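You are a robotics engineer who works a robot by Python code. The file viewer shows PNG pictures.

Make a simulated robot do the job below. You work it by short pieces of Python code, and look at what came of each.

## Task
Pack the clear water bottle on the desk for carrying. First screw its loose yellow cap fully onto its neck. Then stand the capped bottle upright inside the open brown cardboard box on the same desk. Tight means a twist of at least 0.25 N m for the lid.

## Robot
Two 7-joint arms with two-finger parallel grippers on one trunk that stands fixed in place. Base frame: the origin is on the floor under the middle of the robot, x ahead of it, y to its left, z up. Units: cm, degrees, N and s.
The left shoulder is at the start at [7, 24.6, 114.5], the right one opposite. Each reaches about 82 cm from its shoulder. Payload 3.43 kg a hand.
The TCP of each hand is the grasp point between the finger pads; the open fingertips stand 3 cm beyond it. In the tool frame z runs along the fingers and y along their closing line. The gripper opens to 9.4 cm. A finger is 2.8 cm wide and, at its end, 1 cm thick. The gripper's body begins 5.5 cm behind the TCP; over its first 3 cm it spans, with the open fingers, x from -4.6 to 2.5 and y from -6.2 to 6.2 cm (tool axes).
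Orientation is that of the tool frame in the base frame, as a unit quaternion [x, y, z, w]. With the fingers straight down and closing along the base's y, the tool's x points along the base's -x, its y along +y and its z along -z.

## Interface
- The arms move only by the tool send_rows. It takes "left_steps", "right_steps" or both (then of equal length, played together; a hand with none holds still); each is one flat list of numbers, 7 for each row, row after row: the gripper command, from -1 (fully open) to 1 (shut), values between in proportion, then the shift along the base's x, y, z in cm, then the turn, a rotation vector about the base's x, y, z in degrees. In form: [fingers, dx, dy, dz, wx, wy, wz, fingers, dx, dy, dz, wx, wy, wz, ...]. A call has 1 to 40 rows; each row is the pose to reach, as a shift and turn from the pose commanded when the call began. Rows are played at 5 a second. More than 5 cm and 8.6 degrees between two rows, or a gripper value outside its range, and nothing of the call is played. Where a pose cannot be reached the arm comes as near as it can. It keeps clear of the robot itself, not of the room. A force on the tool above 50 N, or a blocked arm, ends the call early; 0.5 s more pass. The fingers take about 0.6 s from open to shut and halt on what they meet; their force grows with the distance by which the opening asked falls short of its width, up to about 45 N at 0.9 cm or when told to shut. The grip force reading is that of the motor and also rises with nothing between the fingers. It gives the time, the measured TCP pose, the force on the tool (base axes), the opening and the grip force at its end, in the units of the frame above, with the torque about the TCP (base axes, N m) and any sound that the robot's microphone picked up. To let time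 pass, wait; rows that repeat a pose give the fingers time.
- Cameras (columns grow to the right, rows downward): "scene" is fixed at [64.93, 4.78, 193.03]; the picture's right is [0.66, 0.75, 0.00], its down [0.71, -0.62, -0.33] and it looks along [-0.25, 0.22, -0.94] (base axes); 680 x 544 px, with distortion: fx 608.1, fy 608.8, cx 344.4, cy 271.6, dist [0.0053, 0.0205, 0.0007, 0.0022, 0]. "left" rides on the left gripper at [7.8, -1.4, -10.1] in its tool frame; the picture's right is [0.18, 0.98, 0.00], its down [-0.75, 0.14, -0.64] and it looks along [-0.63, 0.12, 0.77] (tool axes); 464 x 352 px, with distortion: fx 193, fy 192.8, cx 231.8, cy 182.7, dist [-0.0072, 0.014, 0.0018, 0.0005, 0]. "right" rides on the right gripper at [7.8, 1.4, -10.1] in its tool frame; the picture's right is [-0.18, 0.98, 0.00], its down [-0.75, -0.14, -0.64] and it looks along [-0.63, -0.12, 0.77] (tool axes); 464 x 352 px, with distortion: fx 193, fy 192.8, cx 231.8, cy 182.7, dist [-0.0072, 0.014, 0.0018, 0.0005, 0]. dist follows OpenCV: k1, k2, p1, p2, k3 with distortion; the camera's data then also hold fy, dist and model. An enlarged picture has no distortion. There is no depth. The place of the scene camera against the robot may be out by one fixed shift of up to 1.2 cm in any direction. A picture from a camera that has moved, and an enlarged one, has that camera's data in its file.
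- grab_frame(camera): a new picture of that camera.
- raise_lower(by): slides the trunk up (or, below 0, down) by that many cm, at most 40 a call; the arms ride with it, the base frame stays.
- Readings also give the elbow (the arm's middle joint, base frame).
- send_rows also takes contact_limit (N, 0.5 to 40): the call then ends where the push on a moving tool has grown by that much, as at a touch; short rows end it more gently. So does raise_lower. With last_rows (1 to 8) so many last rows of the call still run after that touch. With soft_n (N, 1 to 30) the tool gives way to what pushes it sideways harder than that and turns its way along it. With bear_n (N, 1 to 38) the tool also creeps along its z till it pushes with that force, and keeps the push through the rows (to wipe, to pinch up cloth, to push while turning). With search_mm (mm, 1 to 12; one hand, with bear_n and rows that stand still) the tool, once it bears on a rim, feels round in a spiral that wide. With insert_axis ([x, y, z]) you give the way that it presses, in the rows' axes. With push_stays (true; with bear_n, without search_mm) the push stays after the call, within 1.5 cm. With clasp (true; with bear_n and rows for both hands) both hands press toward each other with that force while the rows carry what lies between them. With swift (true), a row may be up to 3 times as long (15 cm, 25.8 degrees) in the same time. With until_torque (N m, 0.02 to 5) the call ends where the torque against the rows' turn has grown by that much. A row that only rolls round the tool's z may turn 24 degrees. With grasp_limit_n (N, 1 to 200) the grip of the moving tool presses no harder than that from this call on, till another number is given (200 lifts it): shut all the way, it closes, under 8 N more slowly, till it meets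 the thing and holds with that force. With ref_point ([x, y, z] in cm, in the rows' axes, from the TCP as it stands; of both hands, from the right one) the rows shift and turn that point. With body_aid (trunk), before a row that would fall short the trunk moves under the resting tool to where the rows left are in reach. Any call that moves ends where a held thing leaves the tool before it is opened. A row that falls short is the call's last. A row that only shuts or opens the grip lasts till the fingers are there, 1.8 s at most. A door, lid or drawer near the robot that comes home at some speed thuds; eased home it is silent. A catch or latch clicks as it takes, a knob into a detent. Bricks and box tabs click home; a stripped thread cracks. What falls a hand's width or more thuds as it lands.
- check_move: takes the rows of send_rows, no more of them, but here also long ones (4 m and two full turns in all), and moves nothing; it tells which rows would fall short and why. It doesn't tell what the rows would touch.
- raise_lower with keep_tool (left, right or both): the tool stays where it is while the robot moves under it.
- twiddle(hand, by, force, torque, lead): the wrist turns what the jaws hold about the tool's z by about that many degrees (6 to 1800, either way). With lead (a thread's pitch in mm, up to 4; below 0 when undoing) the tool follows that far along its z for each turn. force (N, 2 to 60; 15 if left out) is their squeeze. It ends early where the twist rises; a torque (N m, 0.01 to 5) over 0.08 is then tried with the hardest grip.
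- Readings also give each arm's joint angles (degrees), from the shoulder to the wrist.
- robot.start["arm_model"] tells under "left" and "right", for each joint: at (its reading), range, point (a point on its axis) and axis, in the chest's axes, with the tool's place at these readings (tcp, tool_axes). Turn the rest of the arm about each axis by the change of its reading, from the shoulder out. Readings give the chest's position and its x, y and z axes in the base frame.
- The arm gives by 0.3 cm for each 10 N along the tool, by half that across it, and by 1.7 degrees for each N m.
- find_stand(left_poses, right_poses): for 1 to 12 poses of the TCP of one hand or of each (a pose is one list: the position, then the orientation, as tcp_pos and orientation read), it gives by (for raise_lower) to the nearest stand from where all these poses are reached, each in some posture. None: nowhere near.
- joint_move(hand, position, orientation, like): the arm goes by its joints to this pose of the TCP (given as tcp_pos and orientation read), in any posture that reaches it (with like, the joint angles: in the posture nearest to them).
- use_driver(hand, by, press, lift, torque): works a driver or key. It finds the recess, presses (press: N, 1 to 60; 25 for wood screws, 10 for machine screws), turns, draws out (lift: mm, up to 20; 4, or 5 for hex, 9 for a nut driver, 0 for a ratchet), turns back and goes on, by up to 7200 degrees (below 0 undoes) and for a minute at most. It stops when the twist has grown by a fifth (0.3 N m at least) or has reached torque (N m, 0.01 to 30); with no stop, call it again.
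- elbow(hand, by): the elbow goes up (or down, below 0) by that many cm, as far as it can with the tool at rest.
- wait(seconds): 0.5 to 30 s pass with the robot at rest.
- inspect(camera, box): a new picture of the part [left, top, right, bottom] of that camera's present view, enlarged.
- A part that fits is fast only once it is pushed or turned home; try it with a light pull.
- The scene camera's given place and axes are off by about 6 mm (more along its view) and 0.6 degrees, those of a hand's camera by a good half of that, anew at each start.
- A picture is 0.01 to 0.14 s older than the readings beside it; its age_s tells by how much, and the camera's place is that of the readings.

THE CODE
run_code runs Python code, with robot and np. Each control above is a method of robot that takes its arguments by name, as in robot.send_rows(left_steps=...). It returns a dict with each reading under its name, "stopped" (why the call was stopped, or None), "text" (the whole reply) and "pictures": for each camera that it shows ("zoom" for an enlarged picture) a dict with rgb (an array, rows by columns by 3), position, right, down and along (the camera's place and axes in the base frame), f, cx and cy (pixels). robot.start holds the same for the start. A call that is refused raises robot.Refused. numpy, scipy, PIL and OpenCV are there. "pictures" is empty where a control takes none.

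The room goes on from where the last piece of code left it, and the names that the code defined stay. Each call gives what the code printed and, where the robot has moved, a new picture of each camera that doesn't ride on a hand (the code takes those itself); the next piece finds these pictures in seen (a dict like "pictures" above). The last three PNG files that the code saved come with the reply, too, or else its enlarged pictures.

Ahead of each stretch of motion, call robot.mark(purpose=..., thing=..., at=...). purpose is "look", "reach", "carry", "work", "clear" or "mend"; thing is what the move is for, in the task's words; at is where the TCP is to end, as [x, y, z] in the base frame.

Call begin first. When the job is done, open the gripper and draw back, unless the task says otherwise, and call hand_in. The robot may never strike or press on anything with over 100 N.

Request:
begin()

```text
The code runs in /workdir/runs/start0.
clock: 0.0
left_tcp_pos: [43.09, 39.85, 110.58]
left_orientation: [0.0, 1.0, 0.0, 0.0]
left_ft_force: [-0.6, 0.3, -0.5]
left_ft_torque: [-0.01, -0.04, -0.03]
left_width: 9.4
left_finger_force: 0.0
left_joint angles: [150.2, 76.9, 48.4, 107.2, 59.6, 129.8, 160.7]
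left_elbow: [13.03, 52.2, 120.72]
right_tcp_pos: [51.85, -24.62, 110.57]
right_orientation: [0.0, 1.0, 0.0, 0.0]
right_ft_force: [-0.3, 0.3, 0.5]
right_ft_torque: [0.03, 0.03, 0.01]
right_width: 9.38
right_finger_force: 0.0
right_joint angles: [157.7, 14.2, 12.0, 93.2, 4.1, -80.5, 36.3]
right_elbow: [20.18, -31.01, 139.58]
trunk travel left (down, up): [-72.5, 11.5]
chest position: [0.06, 0.06, 114.45]
chest axes: [[1.0, 0.0, -0.0001], [0.0, 1.0, -0.0001], [0.0001, 0.0001, 1.0]]
at 0 s; pictures: scene
```

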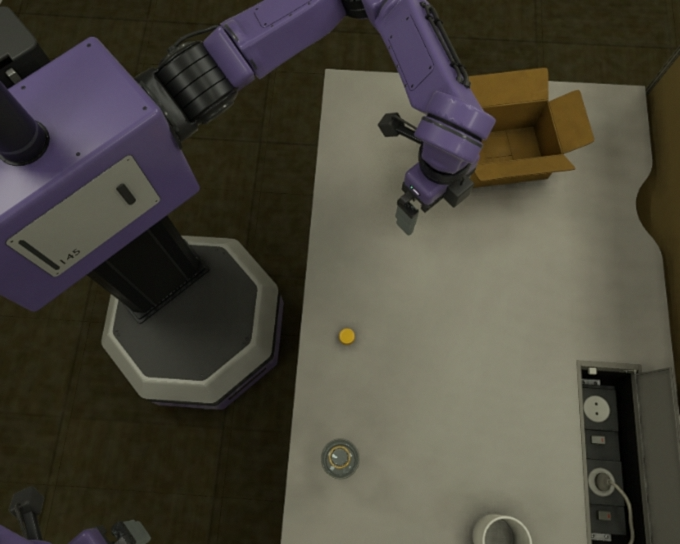

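```python
from PIL import Image
import json
print(robot.start.keys())
print(robot.start['arm_model'])
p=robot.start['pictures']['scene']
print({k:v for k,v in p.items() if k!='rgb'})
def save(pic,name):
    Image.fromarray(np.asarray(pic['rgb']).astype('uint8')).save(name)
L=robot.grab_frame(camera='left')['pictures']['left']; R=robot.grab_frame(camera='right')['pictures']['right']
print({k:v for k,v in L.items() if k!='rgb'})
save(L,'L.png'); save(R,'R.png')
z=robot.inspect(camera='scene',box=[280,300,420,500])['pictures']['zoom']; save(z,'z.png')
print({k:v for k,v in z.items() if k!='rgb'}, z['rgb'].shape)
```

```text
dict_keys(['stopped', 'text', 'clock', 'left_tcp_pos', 'left_orientation', 'left_ft_force', 'left_ft_torque', 'left_width', 'left_finger_force', 'left_joint angles', 'left_elbow', 'right_tcp_pos', 'right_orientation', 'right_ft_force', 'right_ft_torque', 'right_width', 'right_finger_force', 'right_joint angles', 'right_elbow', 'trunk travel left (down, up)', 'chest position', 'chest axes', 'pictures', 'arm_model'])
{'left': {'at': [150.22, 76.92, 48.38, 107.22, 59.63, 129.84, 160.65], 'range': [[-66.0, 170.0], [-23.0, 147.0], [-147.0, 147.0], [2.0, 144.0], [-164.0, 164.0], [-164.0, 164.0], [-172.0, 172.0]], 'point': [[6.99, 17.69, 0.01], [6.99, 24.62, 0.01], [7.96, 33.08, 1.72], [13.02, 52.32, 6.6], [23.4, 50.11, 9.89], [43.02, 39.87, 15.13], [43.02, 39.87, 9.63]], 'axis': [[0.0, -1.0, -0.0001], [-0.868, -0.0001, 0.4966], [-0.1124, -0.974, -0.1966], [0.3276, 0.1504, -0.9328], [-0.8627, 0.4501, -0.2304], [-0.2872, 0.8169, 0.5002], [-0.0003, -0.0001, 1.0]], 'slides': [False, False, False, False, False, False, False], 'tcp': [43.03, 39.88, -3.87], 'tool_axes': [[-1.0, -0.0002, -0.0003], [-0.0002, 1.0, 0.0002], [0.0003, 0.0001, -1.0]]}, 'right': {'at': [157.74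, 14.15, 11.96, 93.16, 4.11, -80.55, 36.33], 'range': [[-66.0, 170.0], [-23.0, 147.0], [-147.0, 147.0], [2.0, 144.0], [-164.0, 164.0], [-164.0, 164.0], [-172.0, 172.0]], 'point': [[6.99, -17.72, 0.01], [6.99, -24.64, 0.01], [10.18, -26.77, 7.8], [20.36, -31.13, 25.03], [31.26, -29.53, 23.64], [51.8, -24.65, 15.17], [51.8, -24.65, 9.67]], 'axis': [[0.0, -1.0, -0.0001], [0.9255, 0.0, -0.3788], [0.3673, -0.2446, 0.8974], [-0.1012, 0.9485, 0.3], [0.9029, 0.2142, -0.3726], [0.5131, -0.6976, -0.5], [0.0007, 0.0003, -1.0]], 'slides': [False, False, False, False, False, False, False], 'tcp': [51.81, -24.65, -3.83], 'tool_axes': [[-1.0, 0.0004, -0.0007], [0.0004, 1.0, 0.0003], [0.0007, 0.0003, -1.0]]}}
{'position': array([ 64.93,   4.78, 193.03]), 'right': array([0.6566, 0.7542, 0.    ]), 'down': array([ 0.7124, -0.6202, -0.3285]), 'along': array([-0.2478,  0.2157, -0.9445]), 'f': 608.1, 'cx': 344.4, 'cy': 271.6, 'fy': 608.8, 'dist': array([0.0053, 0.0205, 0.0007, 0.0022, 0.    ]), 'model': 'radial', 'age_s': 0.103}
{'position': array([ 35.31,  38.49, 120.79]), 'right': array([-1.849e-01,  9.828e-01,  9.000e-04]), 'down': array([0.7541, 0.1413, 0.6414]), 'along': array([ 0.6302,  0.1194, -0.7673]), 'f': 193.0, 'cx': 231.8, 'cy': 182.7, 'fy': 192.8, 'dist': array([-0.0072,  0.014 ,  0.0018,  0.0005,  0.    ]), 'model': 'radial', 'age_s': 0.104}
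{'position': array([ 64.93,   4.78, 193.03]), 'right': array([0.6566, 0.7542, 0.    ]), 'down': array([ 0.7124, -0.6202, -0.3285]), 'along': array([-0.2478,  0.2157, -0.9445]), 'f': 1663.0, 'cx': 324.9, 'cy': -77.6, 'age_s': 0.103} (545, 680, 3)
at 0 s; pictures: L.png, R.png, z.png
```

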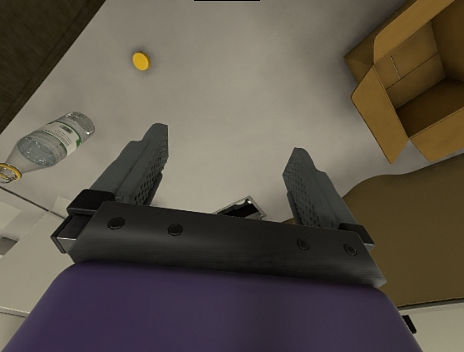

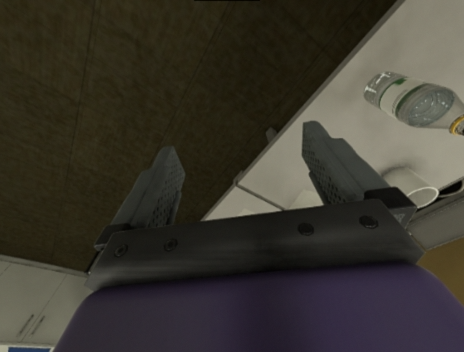

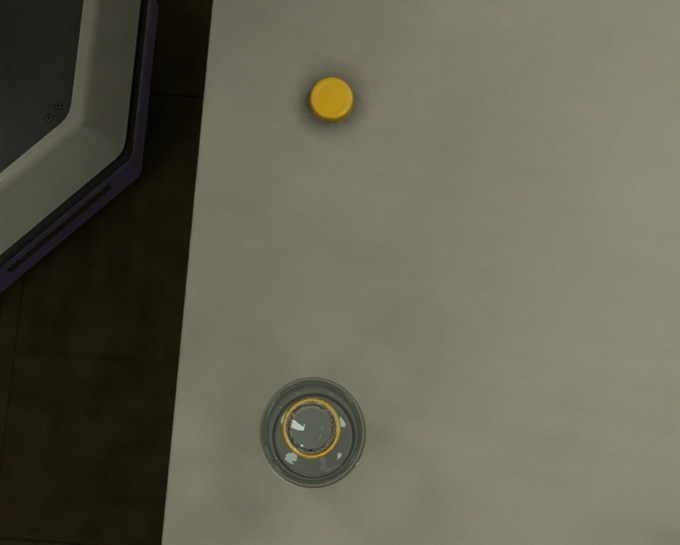

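```python
import cv2
from scipy.spatial.transform import Rotation as Rot
def ray(pic,u,v):
    f=pic['f']; fy=pic.get('fy',f)
    if 'dist' in pic and pic['dist'] is not None:
        K=np.array([[f,0,pic['cx']],[0,fy,pic['cy']],[0,0,1.]])
        x,y=cv2.undistortPoints(np.array([[[u,v]]],float),K,np.array(pic['dist'],float))[0,0]
    else:
        x,y=(u-pic['cx'])/f,(v-pic['cy'])/fy
    d=np.array(pic['along'])+x*np.array(pic['right'])+y*np.array(pic['down'])
    return np.array(pic['position'],float),d/np.linalg.norm(d)
def onz(pic,u,v,z):
    o,d=ray(pic,u,v); return o+d*(z-o[2])/d[2]
def proj(pic,P):
    P=np.atleast_2d(np.array(P,float))-np.array(pic['position'])
    c=np.stack([P@pic['right'],P@pic['down'],P@pic['along']],1)
    f=pic['f']; fy=pic.get('fy',f)
    K=np.array([[f,0,pic['cx']],[0,fy,pic['cy']],[0,0,1.]])
    D=np.array(pic['dist'],float) if pic.get('dist') is not None else np.zeros(5)
    return cv2.projectPoints(c,np.zeros(3),np.zeros(3),K,D)[0][:,0]
def tri(rays):
    A=np.zeros((3,3));b=np.zeros(3)
    for o,d in rays:
        M=np.eye(3)-np.outer(d,d);A+=M;b+=M@o
    P=np.linalg.solve(A,b)
    return P,[round(float(np.linalg.norm(np.cross(P-o,d))),2) for o,d in rays]
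def zoom(cam,box,name=None):
    z=robot.inspect(camera=cam,box=box)['pictures']['zoom']
    if name: save(z,name)
    return z
zL=zoom('left',[0,90,120,200],'zL.png')
zR=zoom('right',[350,50,464,150],'zR.png')
zC=zoom('left',[110,35,170,85],'zC.png')
for z_ in (zL,zR,zC): print({k:v for k,v in z_.items() if k!='rgb'}, z_['rgb'].shape)
S=robot.start['pictures']['scene']
print(tri([ray(S,347,336),ray(L,141,61)]))
```

```text
{'position': array([ 35.31,  38.49, 120.79]), 'right': array([-1.849e-01,  9.828e-01,  9.000e-04]), 'down': array([0.7541, 0.1413, 0.6414]), 'along': array([ 0.6302,  0.1194, -0.7673]), 'f': 619.8, 'cx': 768.6, 'cy': 299.1, 'age_s': 0.104} (354, 464, 3)
{'position': array([ 44.04, -23.23, 120.91]), 'right': array([ 1.859e-01,  9.825e-01, -2.000e-04]), 'down': array([ 0.7534, -0.1424,  0.642 ]), 'along': array([ 0.6308, -0.1195, -0.7666]), 'f': 682.5, 'cx': -379.3, 'cy': 469.5, 'age_s': 0.104} (354, 464, 3)
{'position': array([ 35.31,  38.49, 120.79]), 'right': array([-1.849e-01,  9.828e-01,  9.000e-04]), 'down': array([0.7541, 0.1413, 0.6414]), 'along': array([ 0.6302,  0.1194, -0.7673]), 'f': 1364.9, 'cx': 882.3, 'cy': 1048.6, 'age_s': 0.104} (354, 464, 3)
(array([44.5297859 , 22.66543776, 77.26693907]), [0.42, 0.42])
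at 0 s; pictures: zL.png, zR.png, zC.png
```

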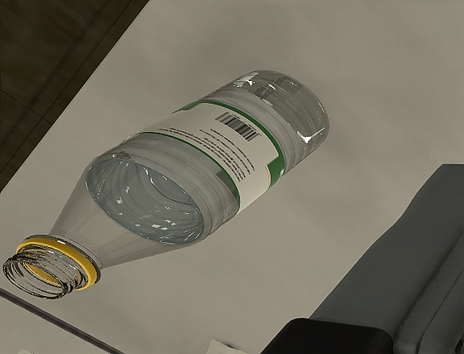

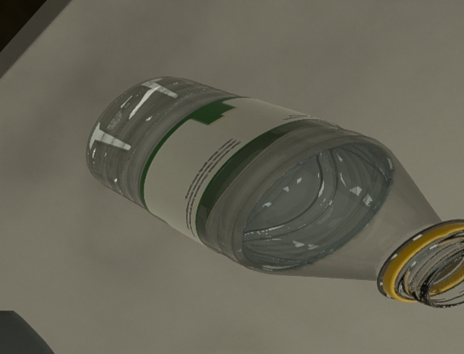

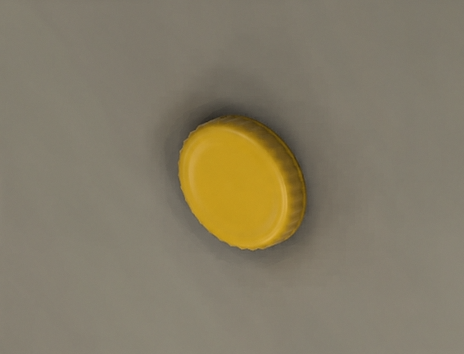

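```python
zs=zoom('scene',[305,425,375,490],'zs.png')
zl=zoom('left',[0,150,50,195],'zl.png')
zr=zoom('right',[425,100,464,145],'zr.png')
for z_ in (zs,zl,zr): print({k:v for k,v in z_.items() if k in('f','cx','cy')}, z_['rgb'].shape)
```

```text
{'f': 5117.2, 'cx': 377.8, 'cy': -1287.8} (545, 680, 3)
{'f': 1524.2, 'cx': 1848.6, 'cy': 259.9} (354, 464, 3)
{'f': 1527.0, 'cx': -1425.2, 'cy': 651.6} (354, 464, 3)
at 0 s; pictures: zs.png, zl.png, zr.png
```

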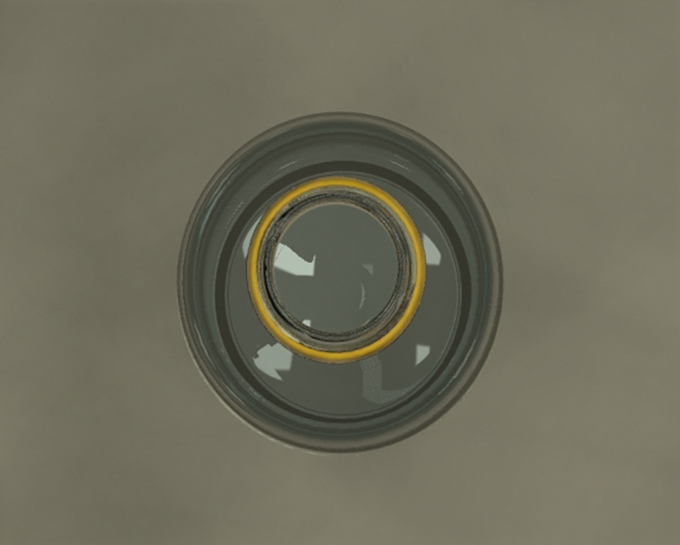

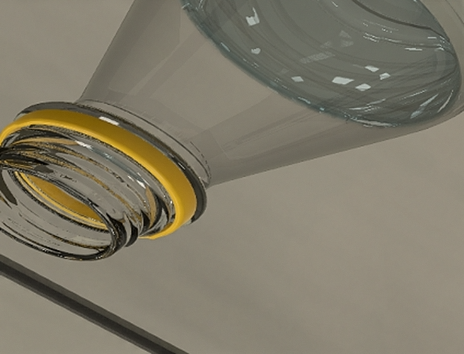

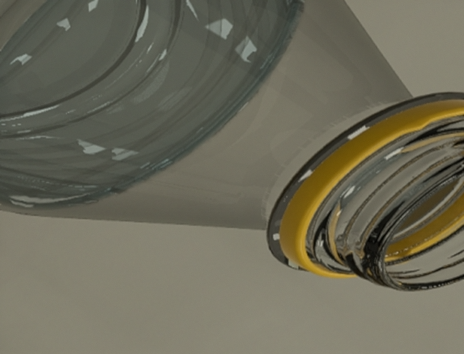

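```python
print('ring',tri([ray(zs,336.5,270),ray(zL,58,260)]))
print('ring',tri([ray(zs,336.5,270),ray(zL,58,260),ray(zR,432,262)]))
print('ring LR',tri([ray(zL,58,260),ray(zR,432,262)]))
print('mouth',tri([ray(zs,334.5,267.5),ray(zl,56,211)]))
print('base',tri([ray(zL,282,118),ray(zR,140,130)]))
zc=zoom('scene',[325,315,370,355],'zc.png')
zb=zoom('scene',[450,50,610,200],'zb.png')
zbl=zoom('left',[330,0,464,180],'zbl.png')
```

```text
ring (array([61.1005725 ,  6.3928215 , 94.96674066]), [0.55, 0.55])
ring (array([61.04803691,  6.38715086, 94.88188027]), [0.59, 0.51, 0.13])
ring LR (array([60.70981926,  6.07923399, 95.03330474]), [0.07, 0.07])
mouth (array([61.19217142,  6.44559795, 96.29928402]), [0.42, 0.42])
base (array([60.95713556,  5.93429679, 75.84613872]), [0.4, 0.4])
at 0 s; pictures: zc.png, zb.png, zbl.png
```

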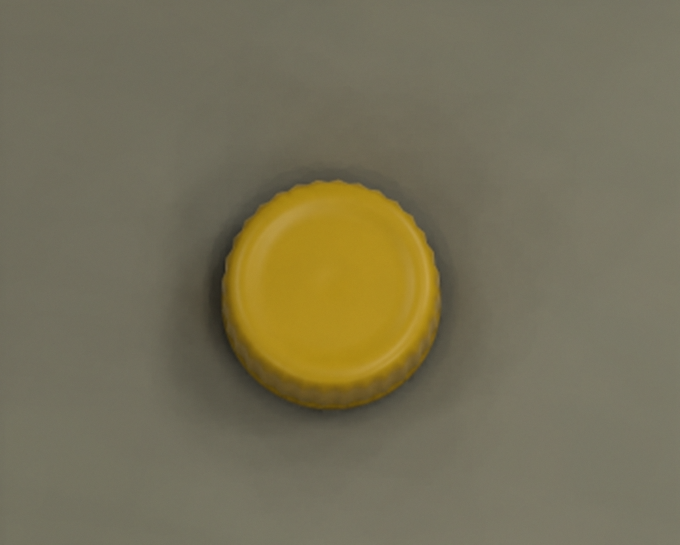

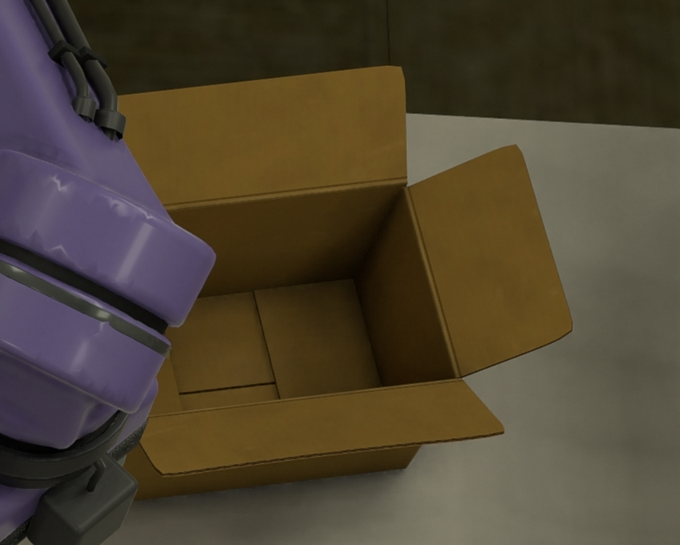

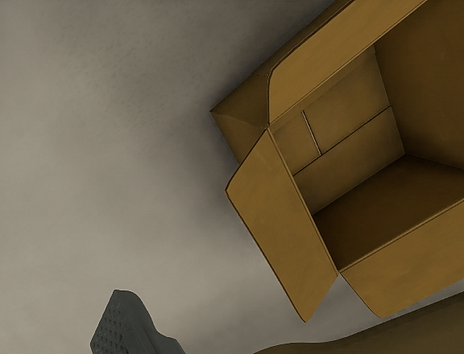

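```python
print('cap top',tri([ray(zc,331,284),ray(zC,234,186)]))
print('flap tip',tri([ray(zb,160,474),ray(zbl,381,318)]))
for z in (75,76,77):
    print(z,'scene: floor A',onz(zb,355,280,z).round(1),'bottom B',onz(zb,407,468,z).round(1),' left: bottom C',onz(zbl,211,111,z).round(1),'floor B',onz(zbl,405,155,z).round(1))
for z in (86,88,90,92,94):
    print(z,'A',onz(zb,407,186,z).round(1),'B',onz(zb,459,378,z).round(1),'C',onz(zbl,269,126,z).round(1),'D',onz(zbl,339,272,z).round(1))
o=zc['position']; P=np.array([44.5,22.7,77.]); d=(P-o)@zc['along']; print('cap dia',218/zc['f']*d)
P=np.array([61,6.3,95.]); d=(P-o)@zs['along']; print('ring dia',177/zs['f']*d, 'mouth',141/zs['f']*(d-1.4),'body',325/zs['f']*(d+8))
```

```text
cap top (array([44.54069304, 22.6261912 , 77.52163815]), [0.41, 0.41])
flap tip (array([ 42.59046477,  52.89491739, 107.22788253]), [3.04, 3.04])
75 scene: floor A [36.  86.1 75. ] bottom B [46.9 79.  75. ]  left: bottom C [36.5 61.5 75. ] floor B [36.3 84.3 75. ]
76 scene: floor A [36.2 85.4 76. ] bottom B [47.  78.3 76. ]  left: bottom C [36.5 61.  76. ] floor B [36.3 83.3 76. ]
77 scene: floor A [36.5 84.7 77. ] bottom B [47.2 77.7 77. ]  left: bottom C [36.5 60.5 77. ] floor B [36.3 82.3 77. ]
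86 A [36.4 85.2 86. ] B [46.7 78.3 86. ] C [36.3 61.  86. ] D [46.3 76.  86. ]
88 A [36.9 83.7 88. ] B [47.  76.9 88. ] C [36.3 59.7 88. ] D [45.6 73.8 88. ]
90 A [37.4 82.2 90. ] B [47.3 75.5 90. ] C [36.2 58.4 90. ] D [45.  71.7 90. ]
92 A [38.  80.7 92. ] B [47.7 74.1 92. ] C [36.1 57.1 92. ] D [44.4 69.5 92. ]
94 A [38.5 79.2 94. ] B [48.  72.8 94. ] C [36.1 55.8 94. ] D [43.7 67.3 94. ]
cap dia 3.1149902095389668
ring dia 3.247619084851091 mouth 2.548510605995466 body 6.471232749355116
at 0 s; pictures: none, as the robot has not moved
```

```python
print('tip D',tri([ray(zb,160,474),ray(zbl,226,190)]))
print('tip B',tri([ray(zb,503,433),ray(zbl,305,322)]))
print('tip B2',tri([ray(zb,572,328),ray(zbl,381,318)]))
print('B',tri([ray(zb,459,378),ray(zbl,339,272)]))
print('floor A',tri([ray(zb,355,280),ray(zbl,405,155)]))
print('T',tri([ray(zb,276,384),ray(zbl,322,154)]))
for z in (83,84,85,86):
    print(z,'A',onz(zb,407,186,z).round(1),'B',onz(zb,459,378,z).round(1),onz(zbl,339,272,z).round(1),'D',onz(zbl,269,126,z).round(1))
print(robot.start['text'])
# desk corners
for uv in [(325,69),(645,86),(281,543),(303,300)]:
    print(onz(S,*uv,76).round(1))
print('mug',onz(S,502,540,85), 'cable box',onz(S,578,362,76))
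```

```text
tip D (array([40.80486184, 59.75238203, 88.29941934]), [0.67, 0.67])
tip B (array([51.13598874, 75.57470636, 87.90267602]), [0.64, 0.64])
tip B2 (array([49.3233201 , 83.5181248 , 87.49747786]), [0.67, 0.67])
B (array([46.70402445, 79.07068224, 83.85757149]), [0.65, 0.65])
floor A (array([35.98883607, 86.78012024, 73.18841343]), [0.61, 0.61])
T (array([37.73444783, 77.73730275, 73.01938041]), [0.64, 0.64])
83 A [35.6 87.5 83. ] B [46.2 80.3 83. ] [47.2 79.2 83. ] D [36.4 62.9 83. ]
84 A [35.8 86.7 84. ] B [46.3 79.6 84. ] [46.9 78.1 84. ] D [36.4 62.3 84. ]
85 A [36.1 86.  85. ] B [46.5 79.  85. ] [46.6 77.  85. ] D [36.3 61.7 85. ]
86 A [36.4 85.2 86. ] B [46.7 78.3 86. ] [46.3 76.  86. ] D [36.3 61.  86. ]
clock: 0.0
left_tcp_pos: [43.09, 39.85, 110.58]
left_orientation: [0.0, 1.0, 0.0, 0.0]
left_ft_force: [-0.6, 0.3, -0.5]
left_ft_torque: [-0.01, -0.04, -0.03]
left_width: 9.4
left_finger_force: 0.0
left_joint angles: [150.2, 76.9, 48.4, 107.2, 59.6, 129.8, 160.7]
left_elbow: [13.03, 52.2, 120.72]
right_tcp_pos: [51.85, -24.62, 110.57]
right_orientation: [0.0, 1.0, 0.0, 0.0]
right_ft_force: [-0.3, 0.3, 0.5]
right_ft_torque: [0.03, 0.03, 0.01]
right_width: 9.38
right_finger_force: 0.0
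right_joint angles: [157.7, 14.2, 12.0, 93.2, 4.1, -80.5, 36.3]
right_elbow: [20.18, -31.01, 139.58]
trunk travel left (down, up): [-72.5, 11.5]
chest position: [0.06, 0.06, 114.45]
chest axes: [[1.0, 0.0, -0.0001], [0.0, 1.0, -0.0001], [0.0001, 0.0001, 1.0]]
[-6.  60.5 76. ]
[ 45.3 112.   76. ]
[ 65.  -10.1  76. ]
[33.3 21.3 76. ]
mug [88.12917088 18.45187921 85.        ] cable box [77.7386274 53.3871641 76.       ]
at 0 s; pictures: none, as the robot has not moved
```

```python
from PIL import ImageDraw
def circ(c,r,n=72):
    t=np.linspace(0,2*np.pi,n+1); return np.stack([c[0]+r*np.cos(t),c[1]+r*np.sin(t),np.full(n+1,c[2])],1)
def overlay(pic,curves,name,scale=2):
    im=Image.fromarray(np.asarray(pic['rgb']).astype('uint8')); im=im.resize((im.width*scale,im.height*scale),Image.LANCZOS); d=ImageDraw.Draw(im)
    for c in curves:
        uv=(proj(pic,c)+0.5)*scale
        d.line([tuple(p) for p in uv],fill=(255,0,0),width=1)
    im.save(name)
bx,by=60.7,6.08
cs=[circ((bx,by,z),r) for z,r in [(95.0,1.62),(96.5,1.27),(88.5,3.22),(75.5,3.0)]]
overlay(zL,cs,'o1.png'); overlay(zR,cs,'o2.png')

def quat(R): return Rot.from_matrix(R).as_quat()
def frame(zdir,xdir):
    z=np.array(zdir,float); z/=np.linalg.norm(z); x=np.array(xdir,float); x-=z*(x@z); x/=np.linalg.norm(x)
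    return Rot.from_matrix(np.stack([x,np.cross(z,x),z],1))
def side(az,tilt,camup=False):
    a,t=np.radians(az),np.radians(tilt)
    return frame([np.cos(a)*np.cos(t),np.sin(a)*np.cos(t),-np.sin(t)],[0,0,1 if camup else -1])
def down(yaw): return Rot.from_euler('z',yaw,degrees=True)*Rot.from_quat([0,1,0,0])
st=robot.start
def pose(h,s=None):
    s=s or st
    return np.array(s[h+'_tcp_pos'],float),Rot.from_quat(s[h+'_orientation'])
def row(g,p0,R0,p,R): return [float(g)]+list(map(float,np.array(p)-p0))+list(map(float,(R*R0.inv()).as_rotvec(degrees=True)))
p0,R0=pose('right')
for az,t,cu in [(45,15,False),(35,15,False),(45,5,True)]:
    Rg=side(az,t,cu); zt=Rg.apply([0,0,1]); pg=np.array([bx,by,85.5])
    r=robot.check_move(right_steps=row(-1,p0,R0,pg-13*zt,Rg)+row(-1,p0,R0,pg,Rg))
    print(az,t,cu,r['text'])
```

```text
45 15 False every row is in reach
35 15 False every row is in reach
45 5 True every row is in reach
at 0 s; pictures: scene, o1.png, o2.png
```

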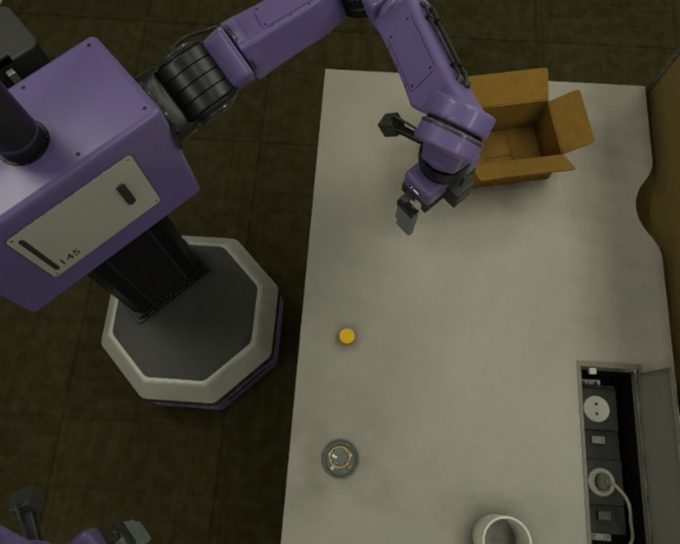

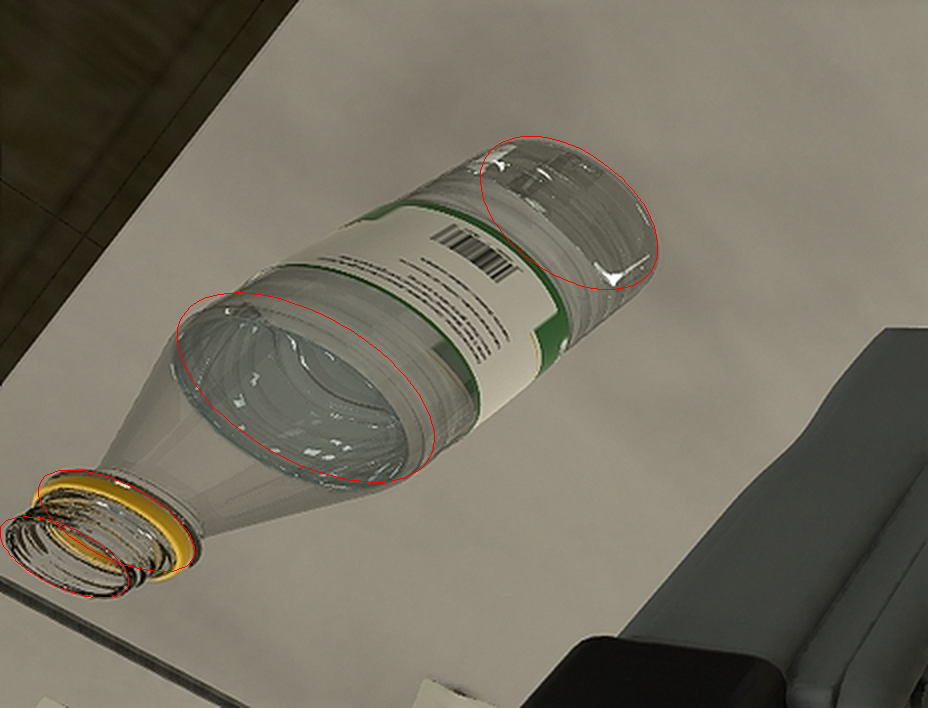

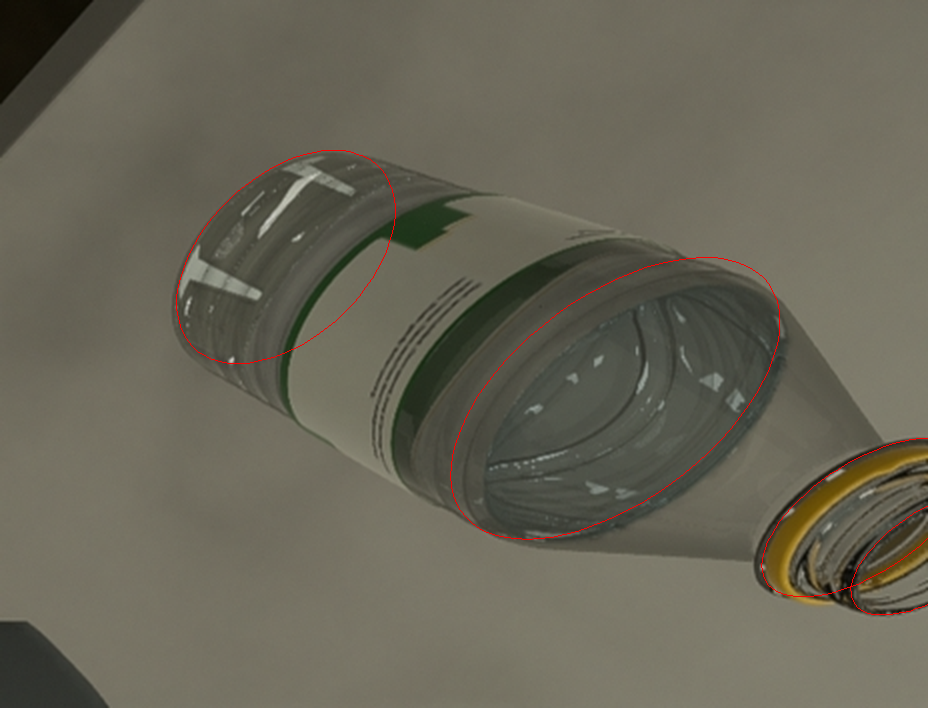

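```python
for z in (76.5,76.8,77.1): print(onz(zC,234,186,z),onz(zc,331,284,z))
p0,R0=pose('left')
def chk(h,way,s=None):
    p0,R0=pose(h,s); rows=[]
    for p,R in way: rows+=row(0,p0,R0,p,R)
    return robot.check_move(**{h+'_steps':rows})['text']
for y0 in (0,-20,-40,20):
    way=[((44.3,22.3,88),down(y0)),((44.3,22.3,78.7),down(y0)),((48,19,100),down(y0)),((bx,by,102),down(y0)),((bx,by,98.5),down(y0))]
    way+=[((bx,by,98.5),down(y0-a)) for a in range(30,391,30)]
    print(y0,chk('left',way))
```

```text
[44.42567824 22.00193764 76.5       ] [44.69625211 23.01933935 76.5       ]
[44.36393285 22.11362016 76.8       ] [44.74834277 22.97238318 76.8       ]
[44.30218746 22.22530268 77.1       ] [44.80043343 22.92542702 77.1       ]
0 left hand would fall short: row 12, 13, 14, 15, 16 (row 12: joint 3, 6, 7 at its end (1 is at the shoulder); short by 0.1 cm and 119.0 degrees; another posture of the arm reaches the last pose; with body_aid the robot looks for a place from which the rows are in reach)
-20 left hand would fall short: row 11, 12, 13, 14, 15, 16 (row 11: joint 3, 6, 7 at its end (1 is at the shoulder); short by 0.3 cm and 127.0 degrees; another posture of the arm reaches the last pose; with body_aid the robot looks for a place from which the rows are in reach)
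-40 left hand would fall short: row 10, 11, 12, 13, 14, 15 (row 10: joint 3, 6, 7 at its end (1 is at the shoulder); short by 0.2 cm and 138.0 degrees; another posture of the arm reaches the last pose; with body_aid the robot looks for a place from which the rows are in reach)
20 left hand would fall short: row 1, 2, 3, 4, 12, 13, 14, 15, 16, 17 (row 1: joint 3, 7 at its end (1 is at the shoulder); short by 14.4 cm and 11.0 degrees; another posture of the arm reaches the last pose; with body_aid the robot looks for a place from which the rows are in reach)
at 0 s; pictures: scene
```

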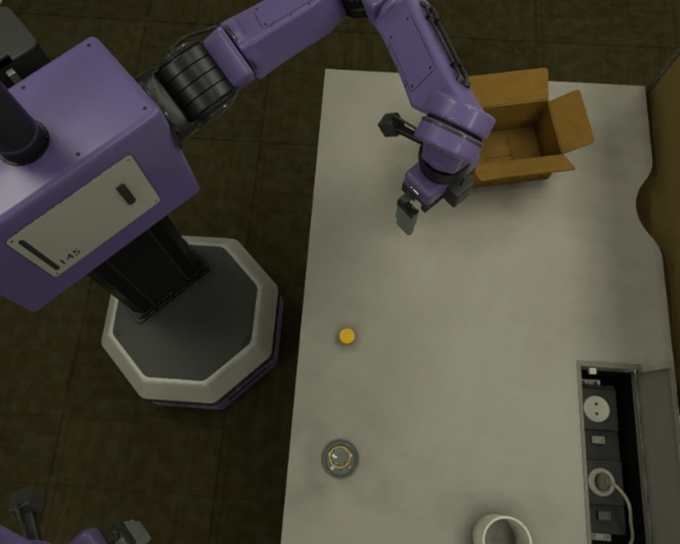

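```python
def chkyaw(way,s=None,yaw0=0):
    p0,R0=pose('left',s); rows=[]
    for p,y in way: rows+=[0.]+list(map(float,np.array(p)-p0))+[0.,0.,float(y-yaw0)]
    return robot.check_move(left_steps=rows)['text']
for y0 in (0,-20,-40):
    way=[((44.3,22.3,88),y0),((44.3,22.3,78.7),y0),((48,19,100),y0),((bx,by,102),y0),((bx,by,98.5),y0)]
    print(y0,chkyaw(way+[((bx,by,98.5),y0-a) for a in range(30,421,30)]))
y0=0
way=[((44.3,22.3,88),y0),((44.3,22.3,78.7),y0),((48,19,100),y0),((bx,by,102),y0),((bx,by,98.5),y0)]
for ye in (-100,-200,-300):
    print(ye,chkyaw(way+[((bx,by,98.5),ye),((58,12,104),ye),((46,40,114),ye+60),((35,73,114),ye+90),((35,73,99),ye+90)]))
```

```text
Traceback (most recent call last):
  File "code9", line 8, in <module>
    print(y0,chkyaw(way+[((bx,by,98.5),y0-a) for a in range(30,421,30)]))
             ~~~~~~^^^^^^^^^^^^^^^^^^^^^^^^^^^^^^^^^^^^^^^^^^^^^^^^^^^^^
  File "code9", line 5, in chkyaw
    return robot.check_move(left_steps=rows)['text']
           ~~~~~~~~~~~~~~~~^^^^^^^^^^^^^^^^^
Refused: -420.0 is not a number from -400 to 400
at 0 s; pictures: none, as the robot has not moved
```

```python
for y0 in (0,-20,-40):
    way=[((44.3,22.3,88),y0),((44.3,22.3,78.7),y0),((48,19,100),y0),((bx,by,102),y0),((bx,by,98.5),y0)]
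    print(y0,chkyaw(way+[((bx,by,98.5),y0-a) for a in range(30,361,30)]))
y0=0
way=[((44.3,22.3,88),y0),((44.3,22.3,78.7),y0),((48,19,100),y0),((bx,by,102),y0),((bx,by,98.5),y0)]
for ye in (-100,-200,-300):
    print(ye,chkyaw(way+[((bx,by,98.5),ye),((58,12,104),ye),((46,40,114),ye+60),((35,73,114),ye+90),((35,73,99),ye+90)]))
```

```text
0 every row is in reach
-20 left hand would fall short: row 17 (row 17: joint 7 at its end (1 is at the shoulder); short by 0.0 cm and 13.0 degrees; another posture of the arm reaches the last pose; with body_aid the robot looks for a place from which the rows are in reach)
-40 left hand would fall short: row 17 (row 17: joint 7 at its end (1 is at the shoulder); short by 0.0 cm and 32.0 degrees; another posture of the arm reaches the last pose; with body_aid the robot looks for a place from which the rows are in reach)
-100 every row is in reach
-200 every row is in reach
-300 every row is in reach
at 0 s; pictures: scene
```

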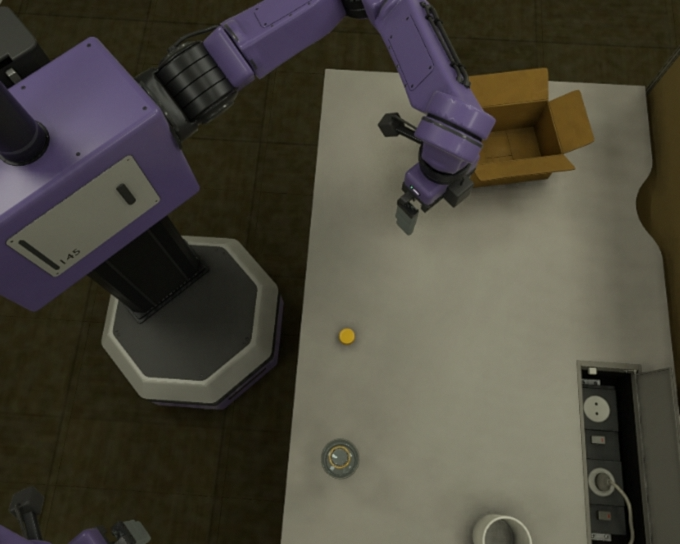

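```python
from scipy.spatial.transform import Slerp
from scipy.interpolate import CubicSpline, PchipInterpolator
def gcmd(w): return float(np.clip(1-2*w/9.4,-1,1))
def ease(n,a=0.25):
    t=np.linspace(0,1,400); v=np.minimum(1,np.minimum(t,1-t)/a); v=np.sin(v*np.pi/2); s=np.cumsum(v); s=(s-s[0])/(s[-1]-s[0])
    return np.interp(np.arange(1,n+1)/n,t,s)
def path(p0,pts,rv,g0,g1,vmax=3.5,wmax=7.5,nmin=3,rot_end=1.0,rot_start=0.0):
    """smooth path through pts; rv = whole turn (rotvec, deg)"""
    P=np.vstack([p0]+[np.array(q,float) for q in pts]); d=np.r_[0,np.cumsum(np.linalg.norm(np.diff(P,axis=0),axis=1)+1e-6)]
    f=PchipInterpolator(d/d[-1],P); rv=np.array(rv,float)
    for n in range(nmin,41):
        s=ease(n); Q=f(s)-p0; k=np.clip((s-rot_start)/(rot_end-rot_start),0,1); W=k[:,None]*rv
        dq=np.linalg.norm(np.diff(np.vstack([[0,0,0],Q]),axis=0),axis=1).max(); dw=np.linalg.norm(np.diff(np.vstack([[0,0,0],W]),axis=0),axis=1).max()
        if dq<=vmax and dw<=wmax: break
    G=g0+(g1-g0)*np.clip(s/0.7,0,1)
    return np.column_stack([G,Q,W])
def flat(A): return [round(float(x),4) for x in np.asarray(A).ravel()]
def rvto(R0,R1): return (R1*R0.inv()).as_rotvec(degrees=True)
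def show(r,hs=('left','right')):
    print('stopped:',r['stopped'],'clock',r['clock'])
    for h in hs:
        print(h,r[h+'_tcp_pos'],r[h+'_orientation'],'F',r[h+'_ft_force'],'T',r[h+'_ft_torque'],'w',r[h+'_width'],'gf',r[h+'_finger_force'],'q',r[h+'_joint angles'],'el',r[h+'_elbow'])
p0,R0=pose('right')
Rg=side(45,15); zt=Rg.apply([0,0,1]); pg=np.array([bx,by,85.0]); pre=pg-11*zt
A=path(p0,[(49.5,-12,96),pre],rvto(R0,Rg),-1,-1,rot_end=0.95)
print(len(A),robot.check_move(right_steps=flat(A))['text'])
robot.mark(purpose='reach',thing='clear water bottle',at=list(map(float,pg)))
st=robot.send_rows(right_steps=flat(A)); print(st['text'])
R1=robot.grab_frame(camera='right')['pictures']['right']
cs=[circ((bx,by,z),r) for z,r in [(95.0,1.62),(96.5,1.27),(88.5,3.22),(75.5,3.0)]]
overlay(R1,cs,'o1.png')
```

```text
15 every row is in reach
clock: 3.6
left_tcp_pos: [43.1, 39.87, 110.56]
left_orientation: [0.0, 1.0, 0.0, 0.0]
left_ft_force: [0.0, -1.1, -0.6]
left_ft_torque: [0.0, 0.0, 0.01]
left_width: 9.4
left_finger_force: 0.1
left_joint angles: [150.2, 76.9, 48.4, 107.1, 59.6, 129.9, 160.6]
left_elbow: [13.03, 52.2, 120.72]
right_tcp_pos: [53.12, -1.49, 87.88]
right_orientation: [-0.303, 0.734, 0.234, 0.561]
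right_ft_force: [-0.3, 0.5, 0.2]
right_ft_torque: [0.01, 0.01, 0.0]
right_width: 9.38
right_finger_force: 0.2
right_joint angles: [116.8, -2.4, 15.2, 109.9, -54.5, 72.4, -26.1]
right_elbow: [33.98, -22.64, 125.06]
right joints allow a turn about the tool's z of: [360.0, -60.0]
trunk travel left (down, up): [-72.5, 11.5]
chest position: [0.05, 0.07, 114.4]
chest axes: [[1.0, 0.0, -0.0001], [0.0, 1.0, -0.0001], [0.0001, 0.0001, 1.0]]
at 4 s; pictures: scene, o1.png
```

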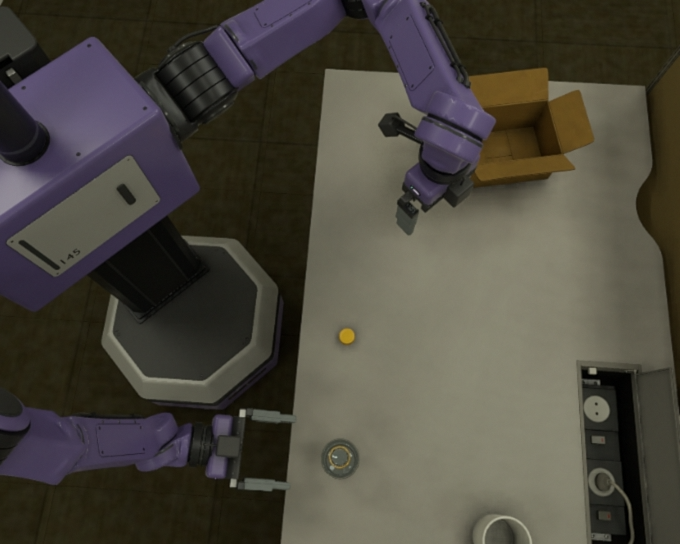

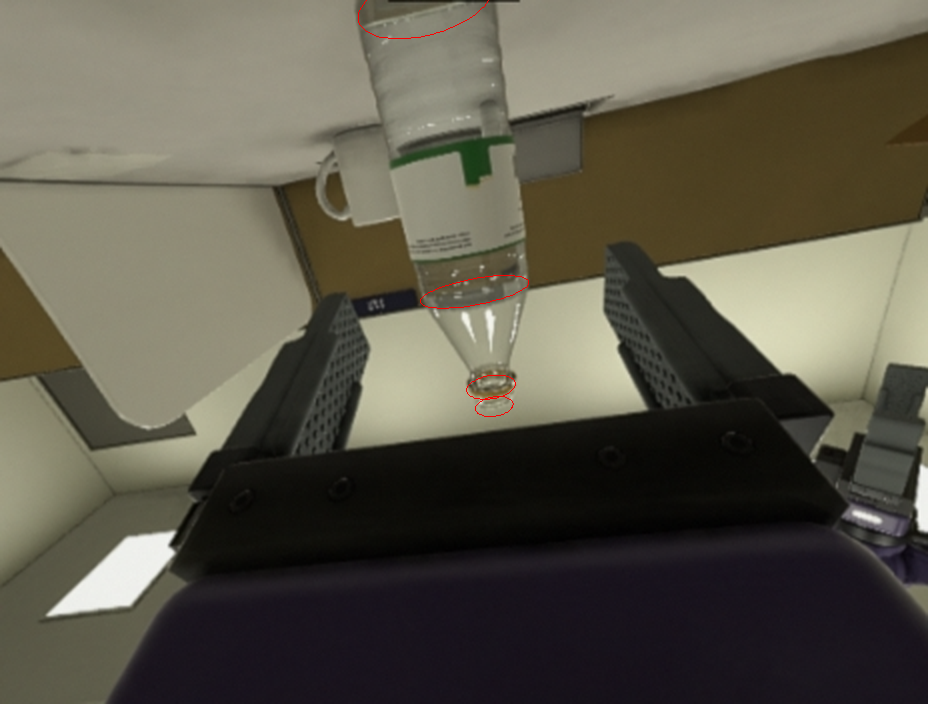

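```python
z1=zoom('right',[215,170,275,220]); overlay(z1,cs,'o1.png')
z2=zoom('right',[150,0,310,160]); overlay(z2,cs+[circ((bx,by,z),3.22) for z in (80,85)],'o2.png')
z3=zoom('scene',[210,390,380,510],'o3.png'); S1=z3
save(z1,'z1.png')
overlay(z1,[],'z1.png')
overlay(z2,cs+[circ((bx,by,z),3.22) for z in (80,85)],'o2.png');overlay(z1,cs,'o1.png')
```

```text
at 4 s; pictures: z1.png, o2.png, o1.png
```

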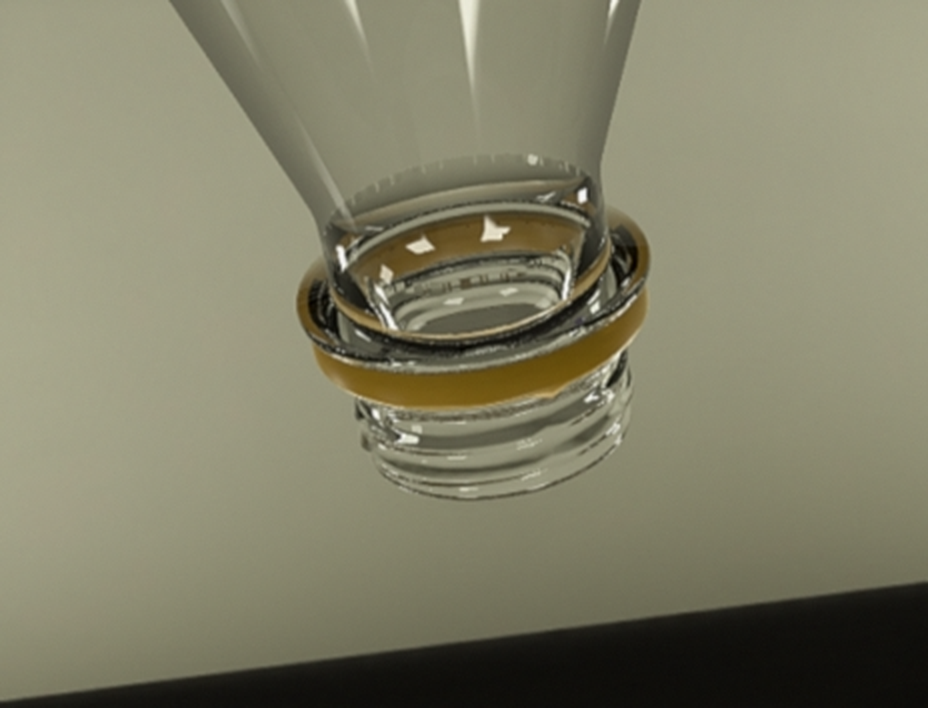

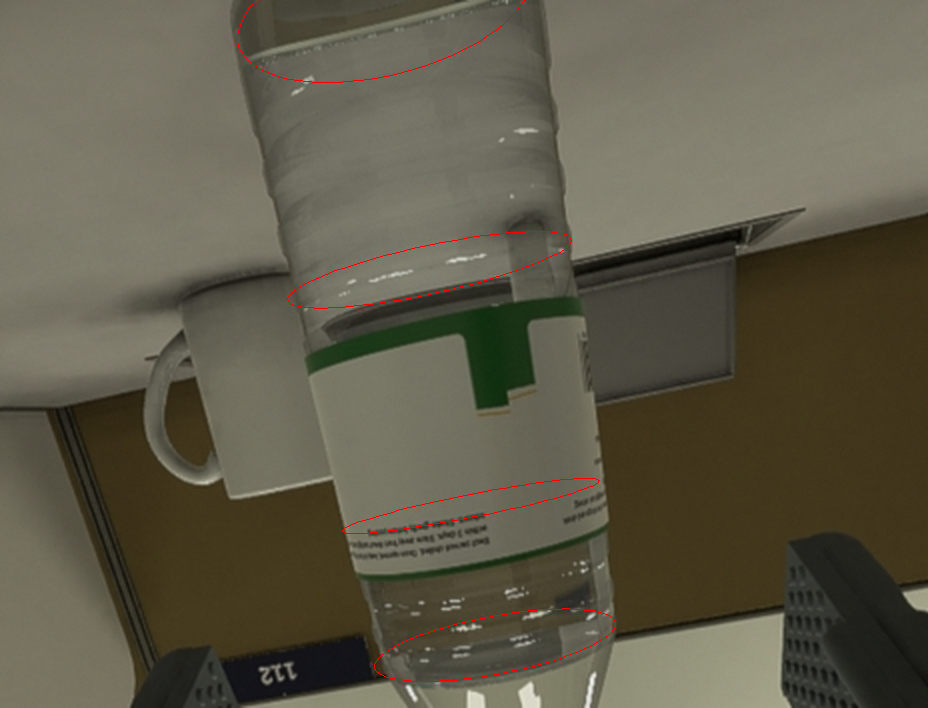

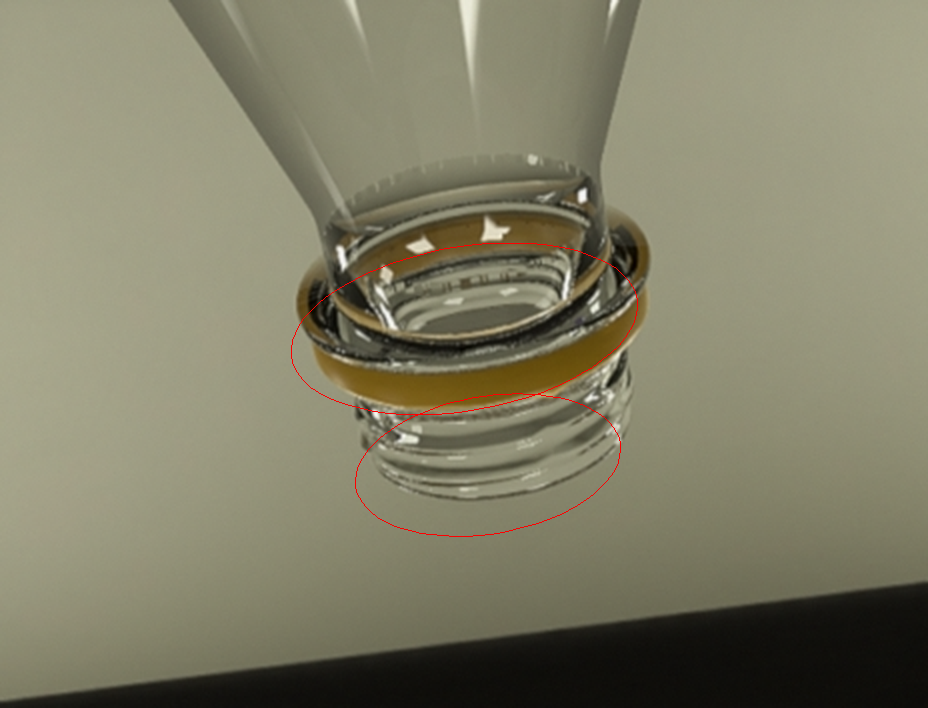

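```python
h=lambda u,v:((u+0.5)/2-0.5,(v+0.5)/2-0.5)
print('mouth R1+L',tri([ray(z1,*h(496,431)),ray(zl,56,211)]))
print('mouth R1+S',tri([ray(z1,*h(496,431)),ray(zs,334.5,267.5)]))
print('ringtop R1+L',tri([ray(z1,*h(481,323)),ray(zL,*h(112,526))]))
print('ringtop R1+L+R',tri([ray(z1,*h(481,323)),ray(zL,*h(112,526)),ray(zR,*h(866,524))]))
# scene offset from the right gripper's fingertips
p,Rr=pose('right')
tips=[p+Rr.apply([0,s*5.2,3.0]) for s in(1,-1)]
print(tips)
overlay(S1,[np.array([p+Rr.apply([x,s*y,z]) for x,y,z in [(-1.4,4.7,-3),(-1.4,4.7,3),(1.4,4.7,3),(1.4,5.7,3),(-1.4,5.7,3),(-1.4,4.7,3)]]) for s in (1,-1)]+cs,'o1.png')
```

```text
mouth R1+L (array([60.78560198,  6.31221506, 96.35317306]), [0.04, 0.04])
mouth R1+S (array([61.45929351,  6.78096699, 96.77687003]), [0.11, 0.11])
ringtop R1+L (array([60.65238368,  6.20554631, 95.14236639]), [0.09, 0.09])
ringtop R1+L+R (array([60.69350348,  6.14723768, 95.10595355]), [0.13, 0.09, 0.08])
[array([51.48707018,  4.2361359 , 87.11520732]), array([58.84322202, -3.11544013, 87.07833047])]
at 4 s; pictures: o1.png
```

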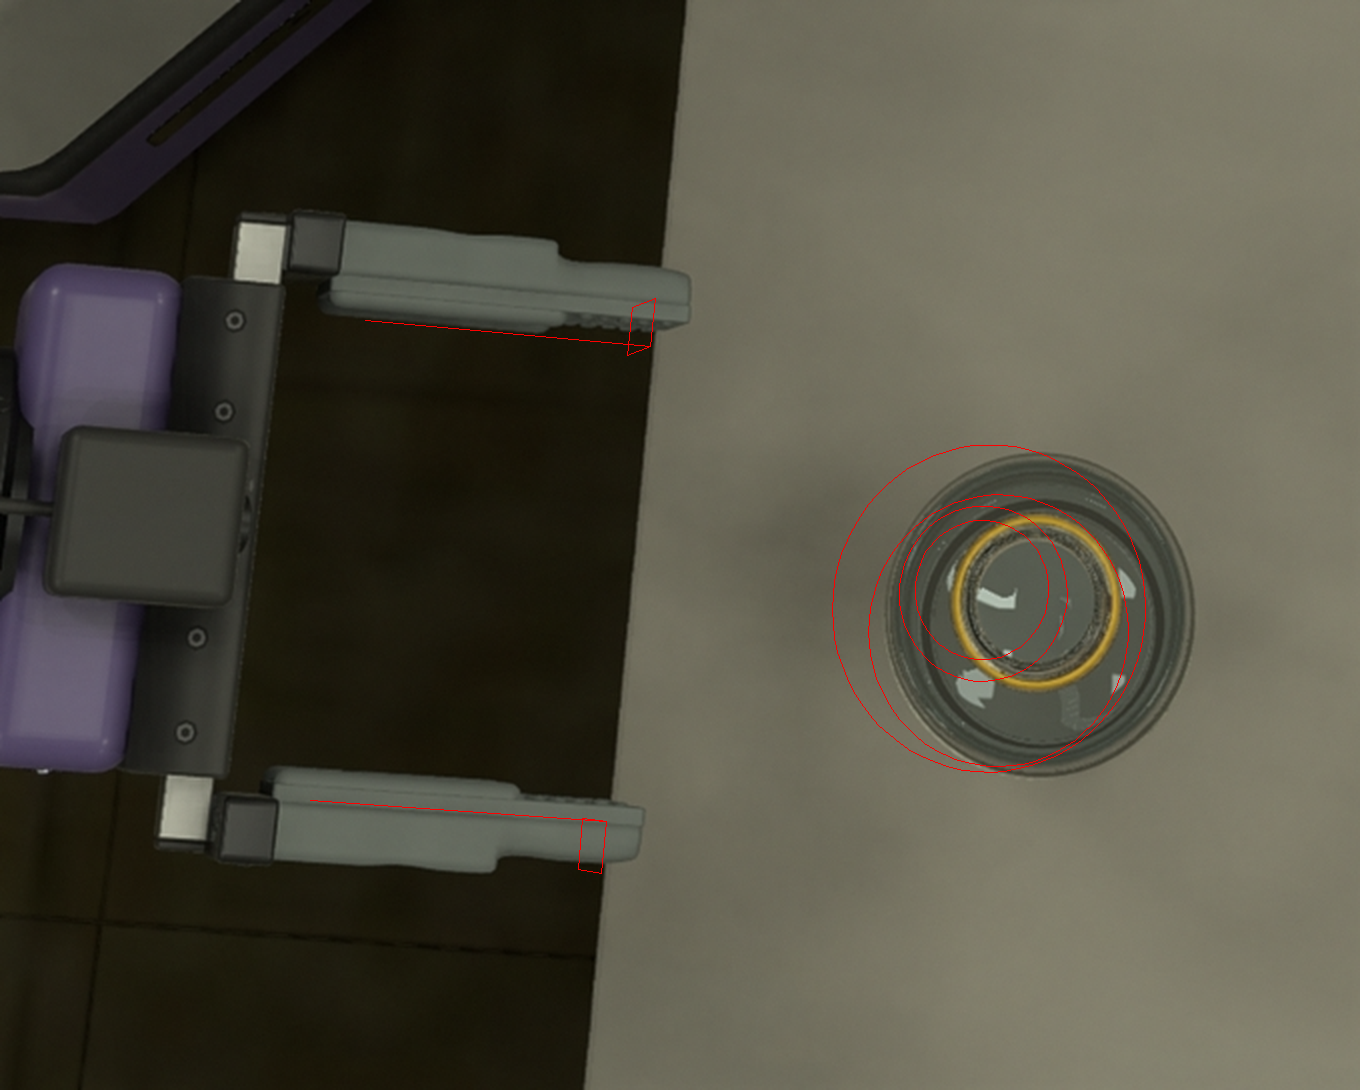

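```python
bx,by=60.75,6.17
pg=np.array([bx,by,85.0])
p0=pre.copy()
A=path(p0,[pg],[0,0,0],-1,-1,vmax=2.2)
A=np.vstack([A,A[-1]]); 
A=np.vstack([A,np.r_[1,A[-1,1:]]])
print(len(A))
robot.mark(purpose='reach',thing='clear water bottle',at=list(map(float,pg)))
st=robot.send_rows(right_steps=flat(A),grasp_limit_n=20); show(st,['right'])
R2=robot.grab_frame(camera='right')['pictures']['right']; save(R2,'R2.png')
z3=zoom('scene',[260,400,400,510],'o3.png')
```

```text
9
stopped: None clock 8.1
right [60.72, 6.04, 85.09] [-0.303, 0.734, 0.234, 0.561] F [-0.1, -0.3, 0.6] T [-0.02, 0.01, 0.01] w 6.55 gf 18.6 q [104.8, -10.4, 18.7, 83.1, -47.2, 56.3, -16.8] el [35.36, -18.61, 119.06]
at 8 s; pictures: scene, R2.png, o3.png
```

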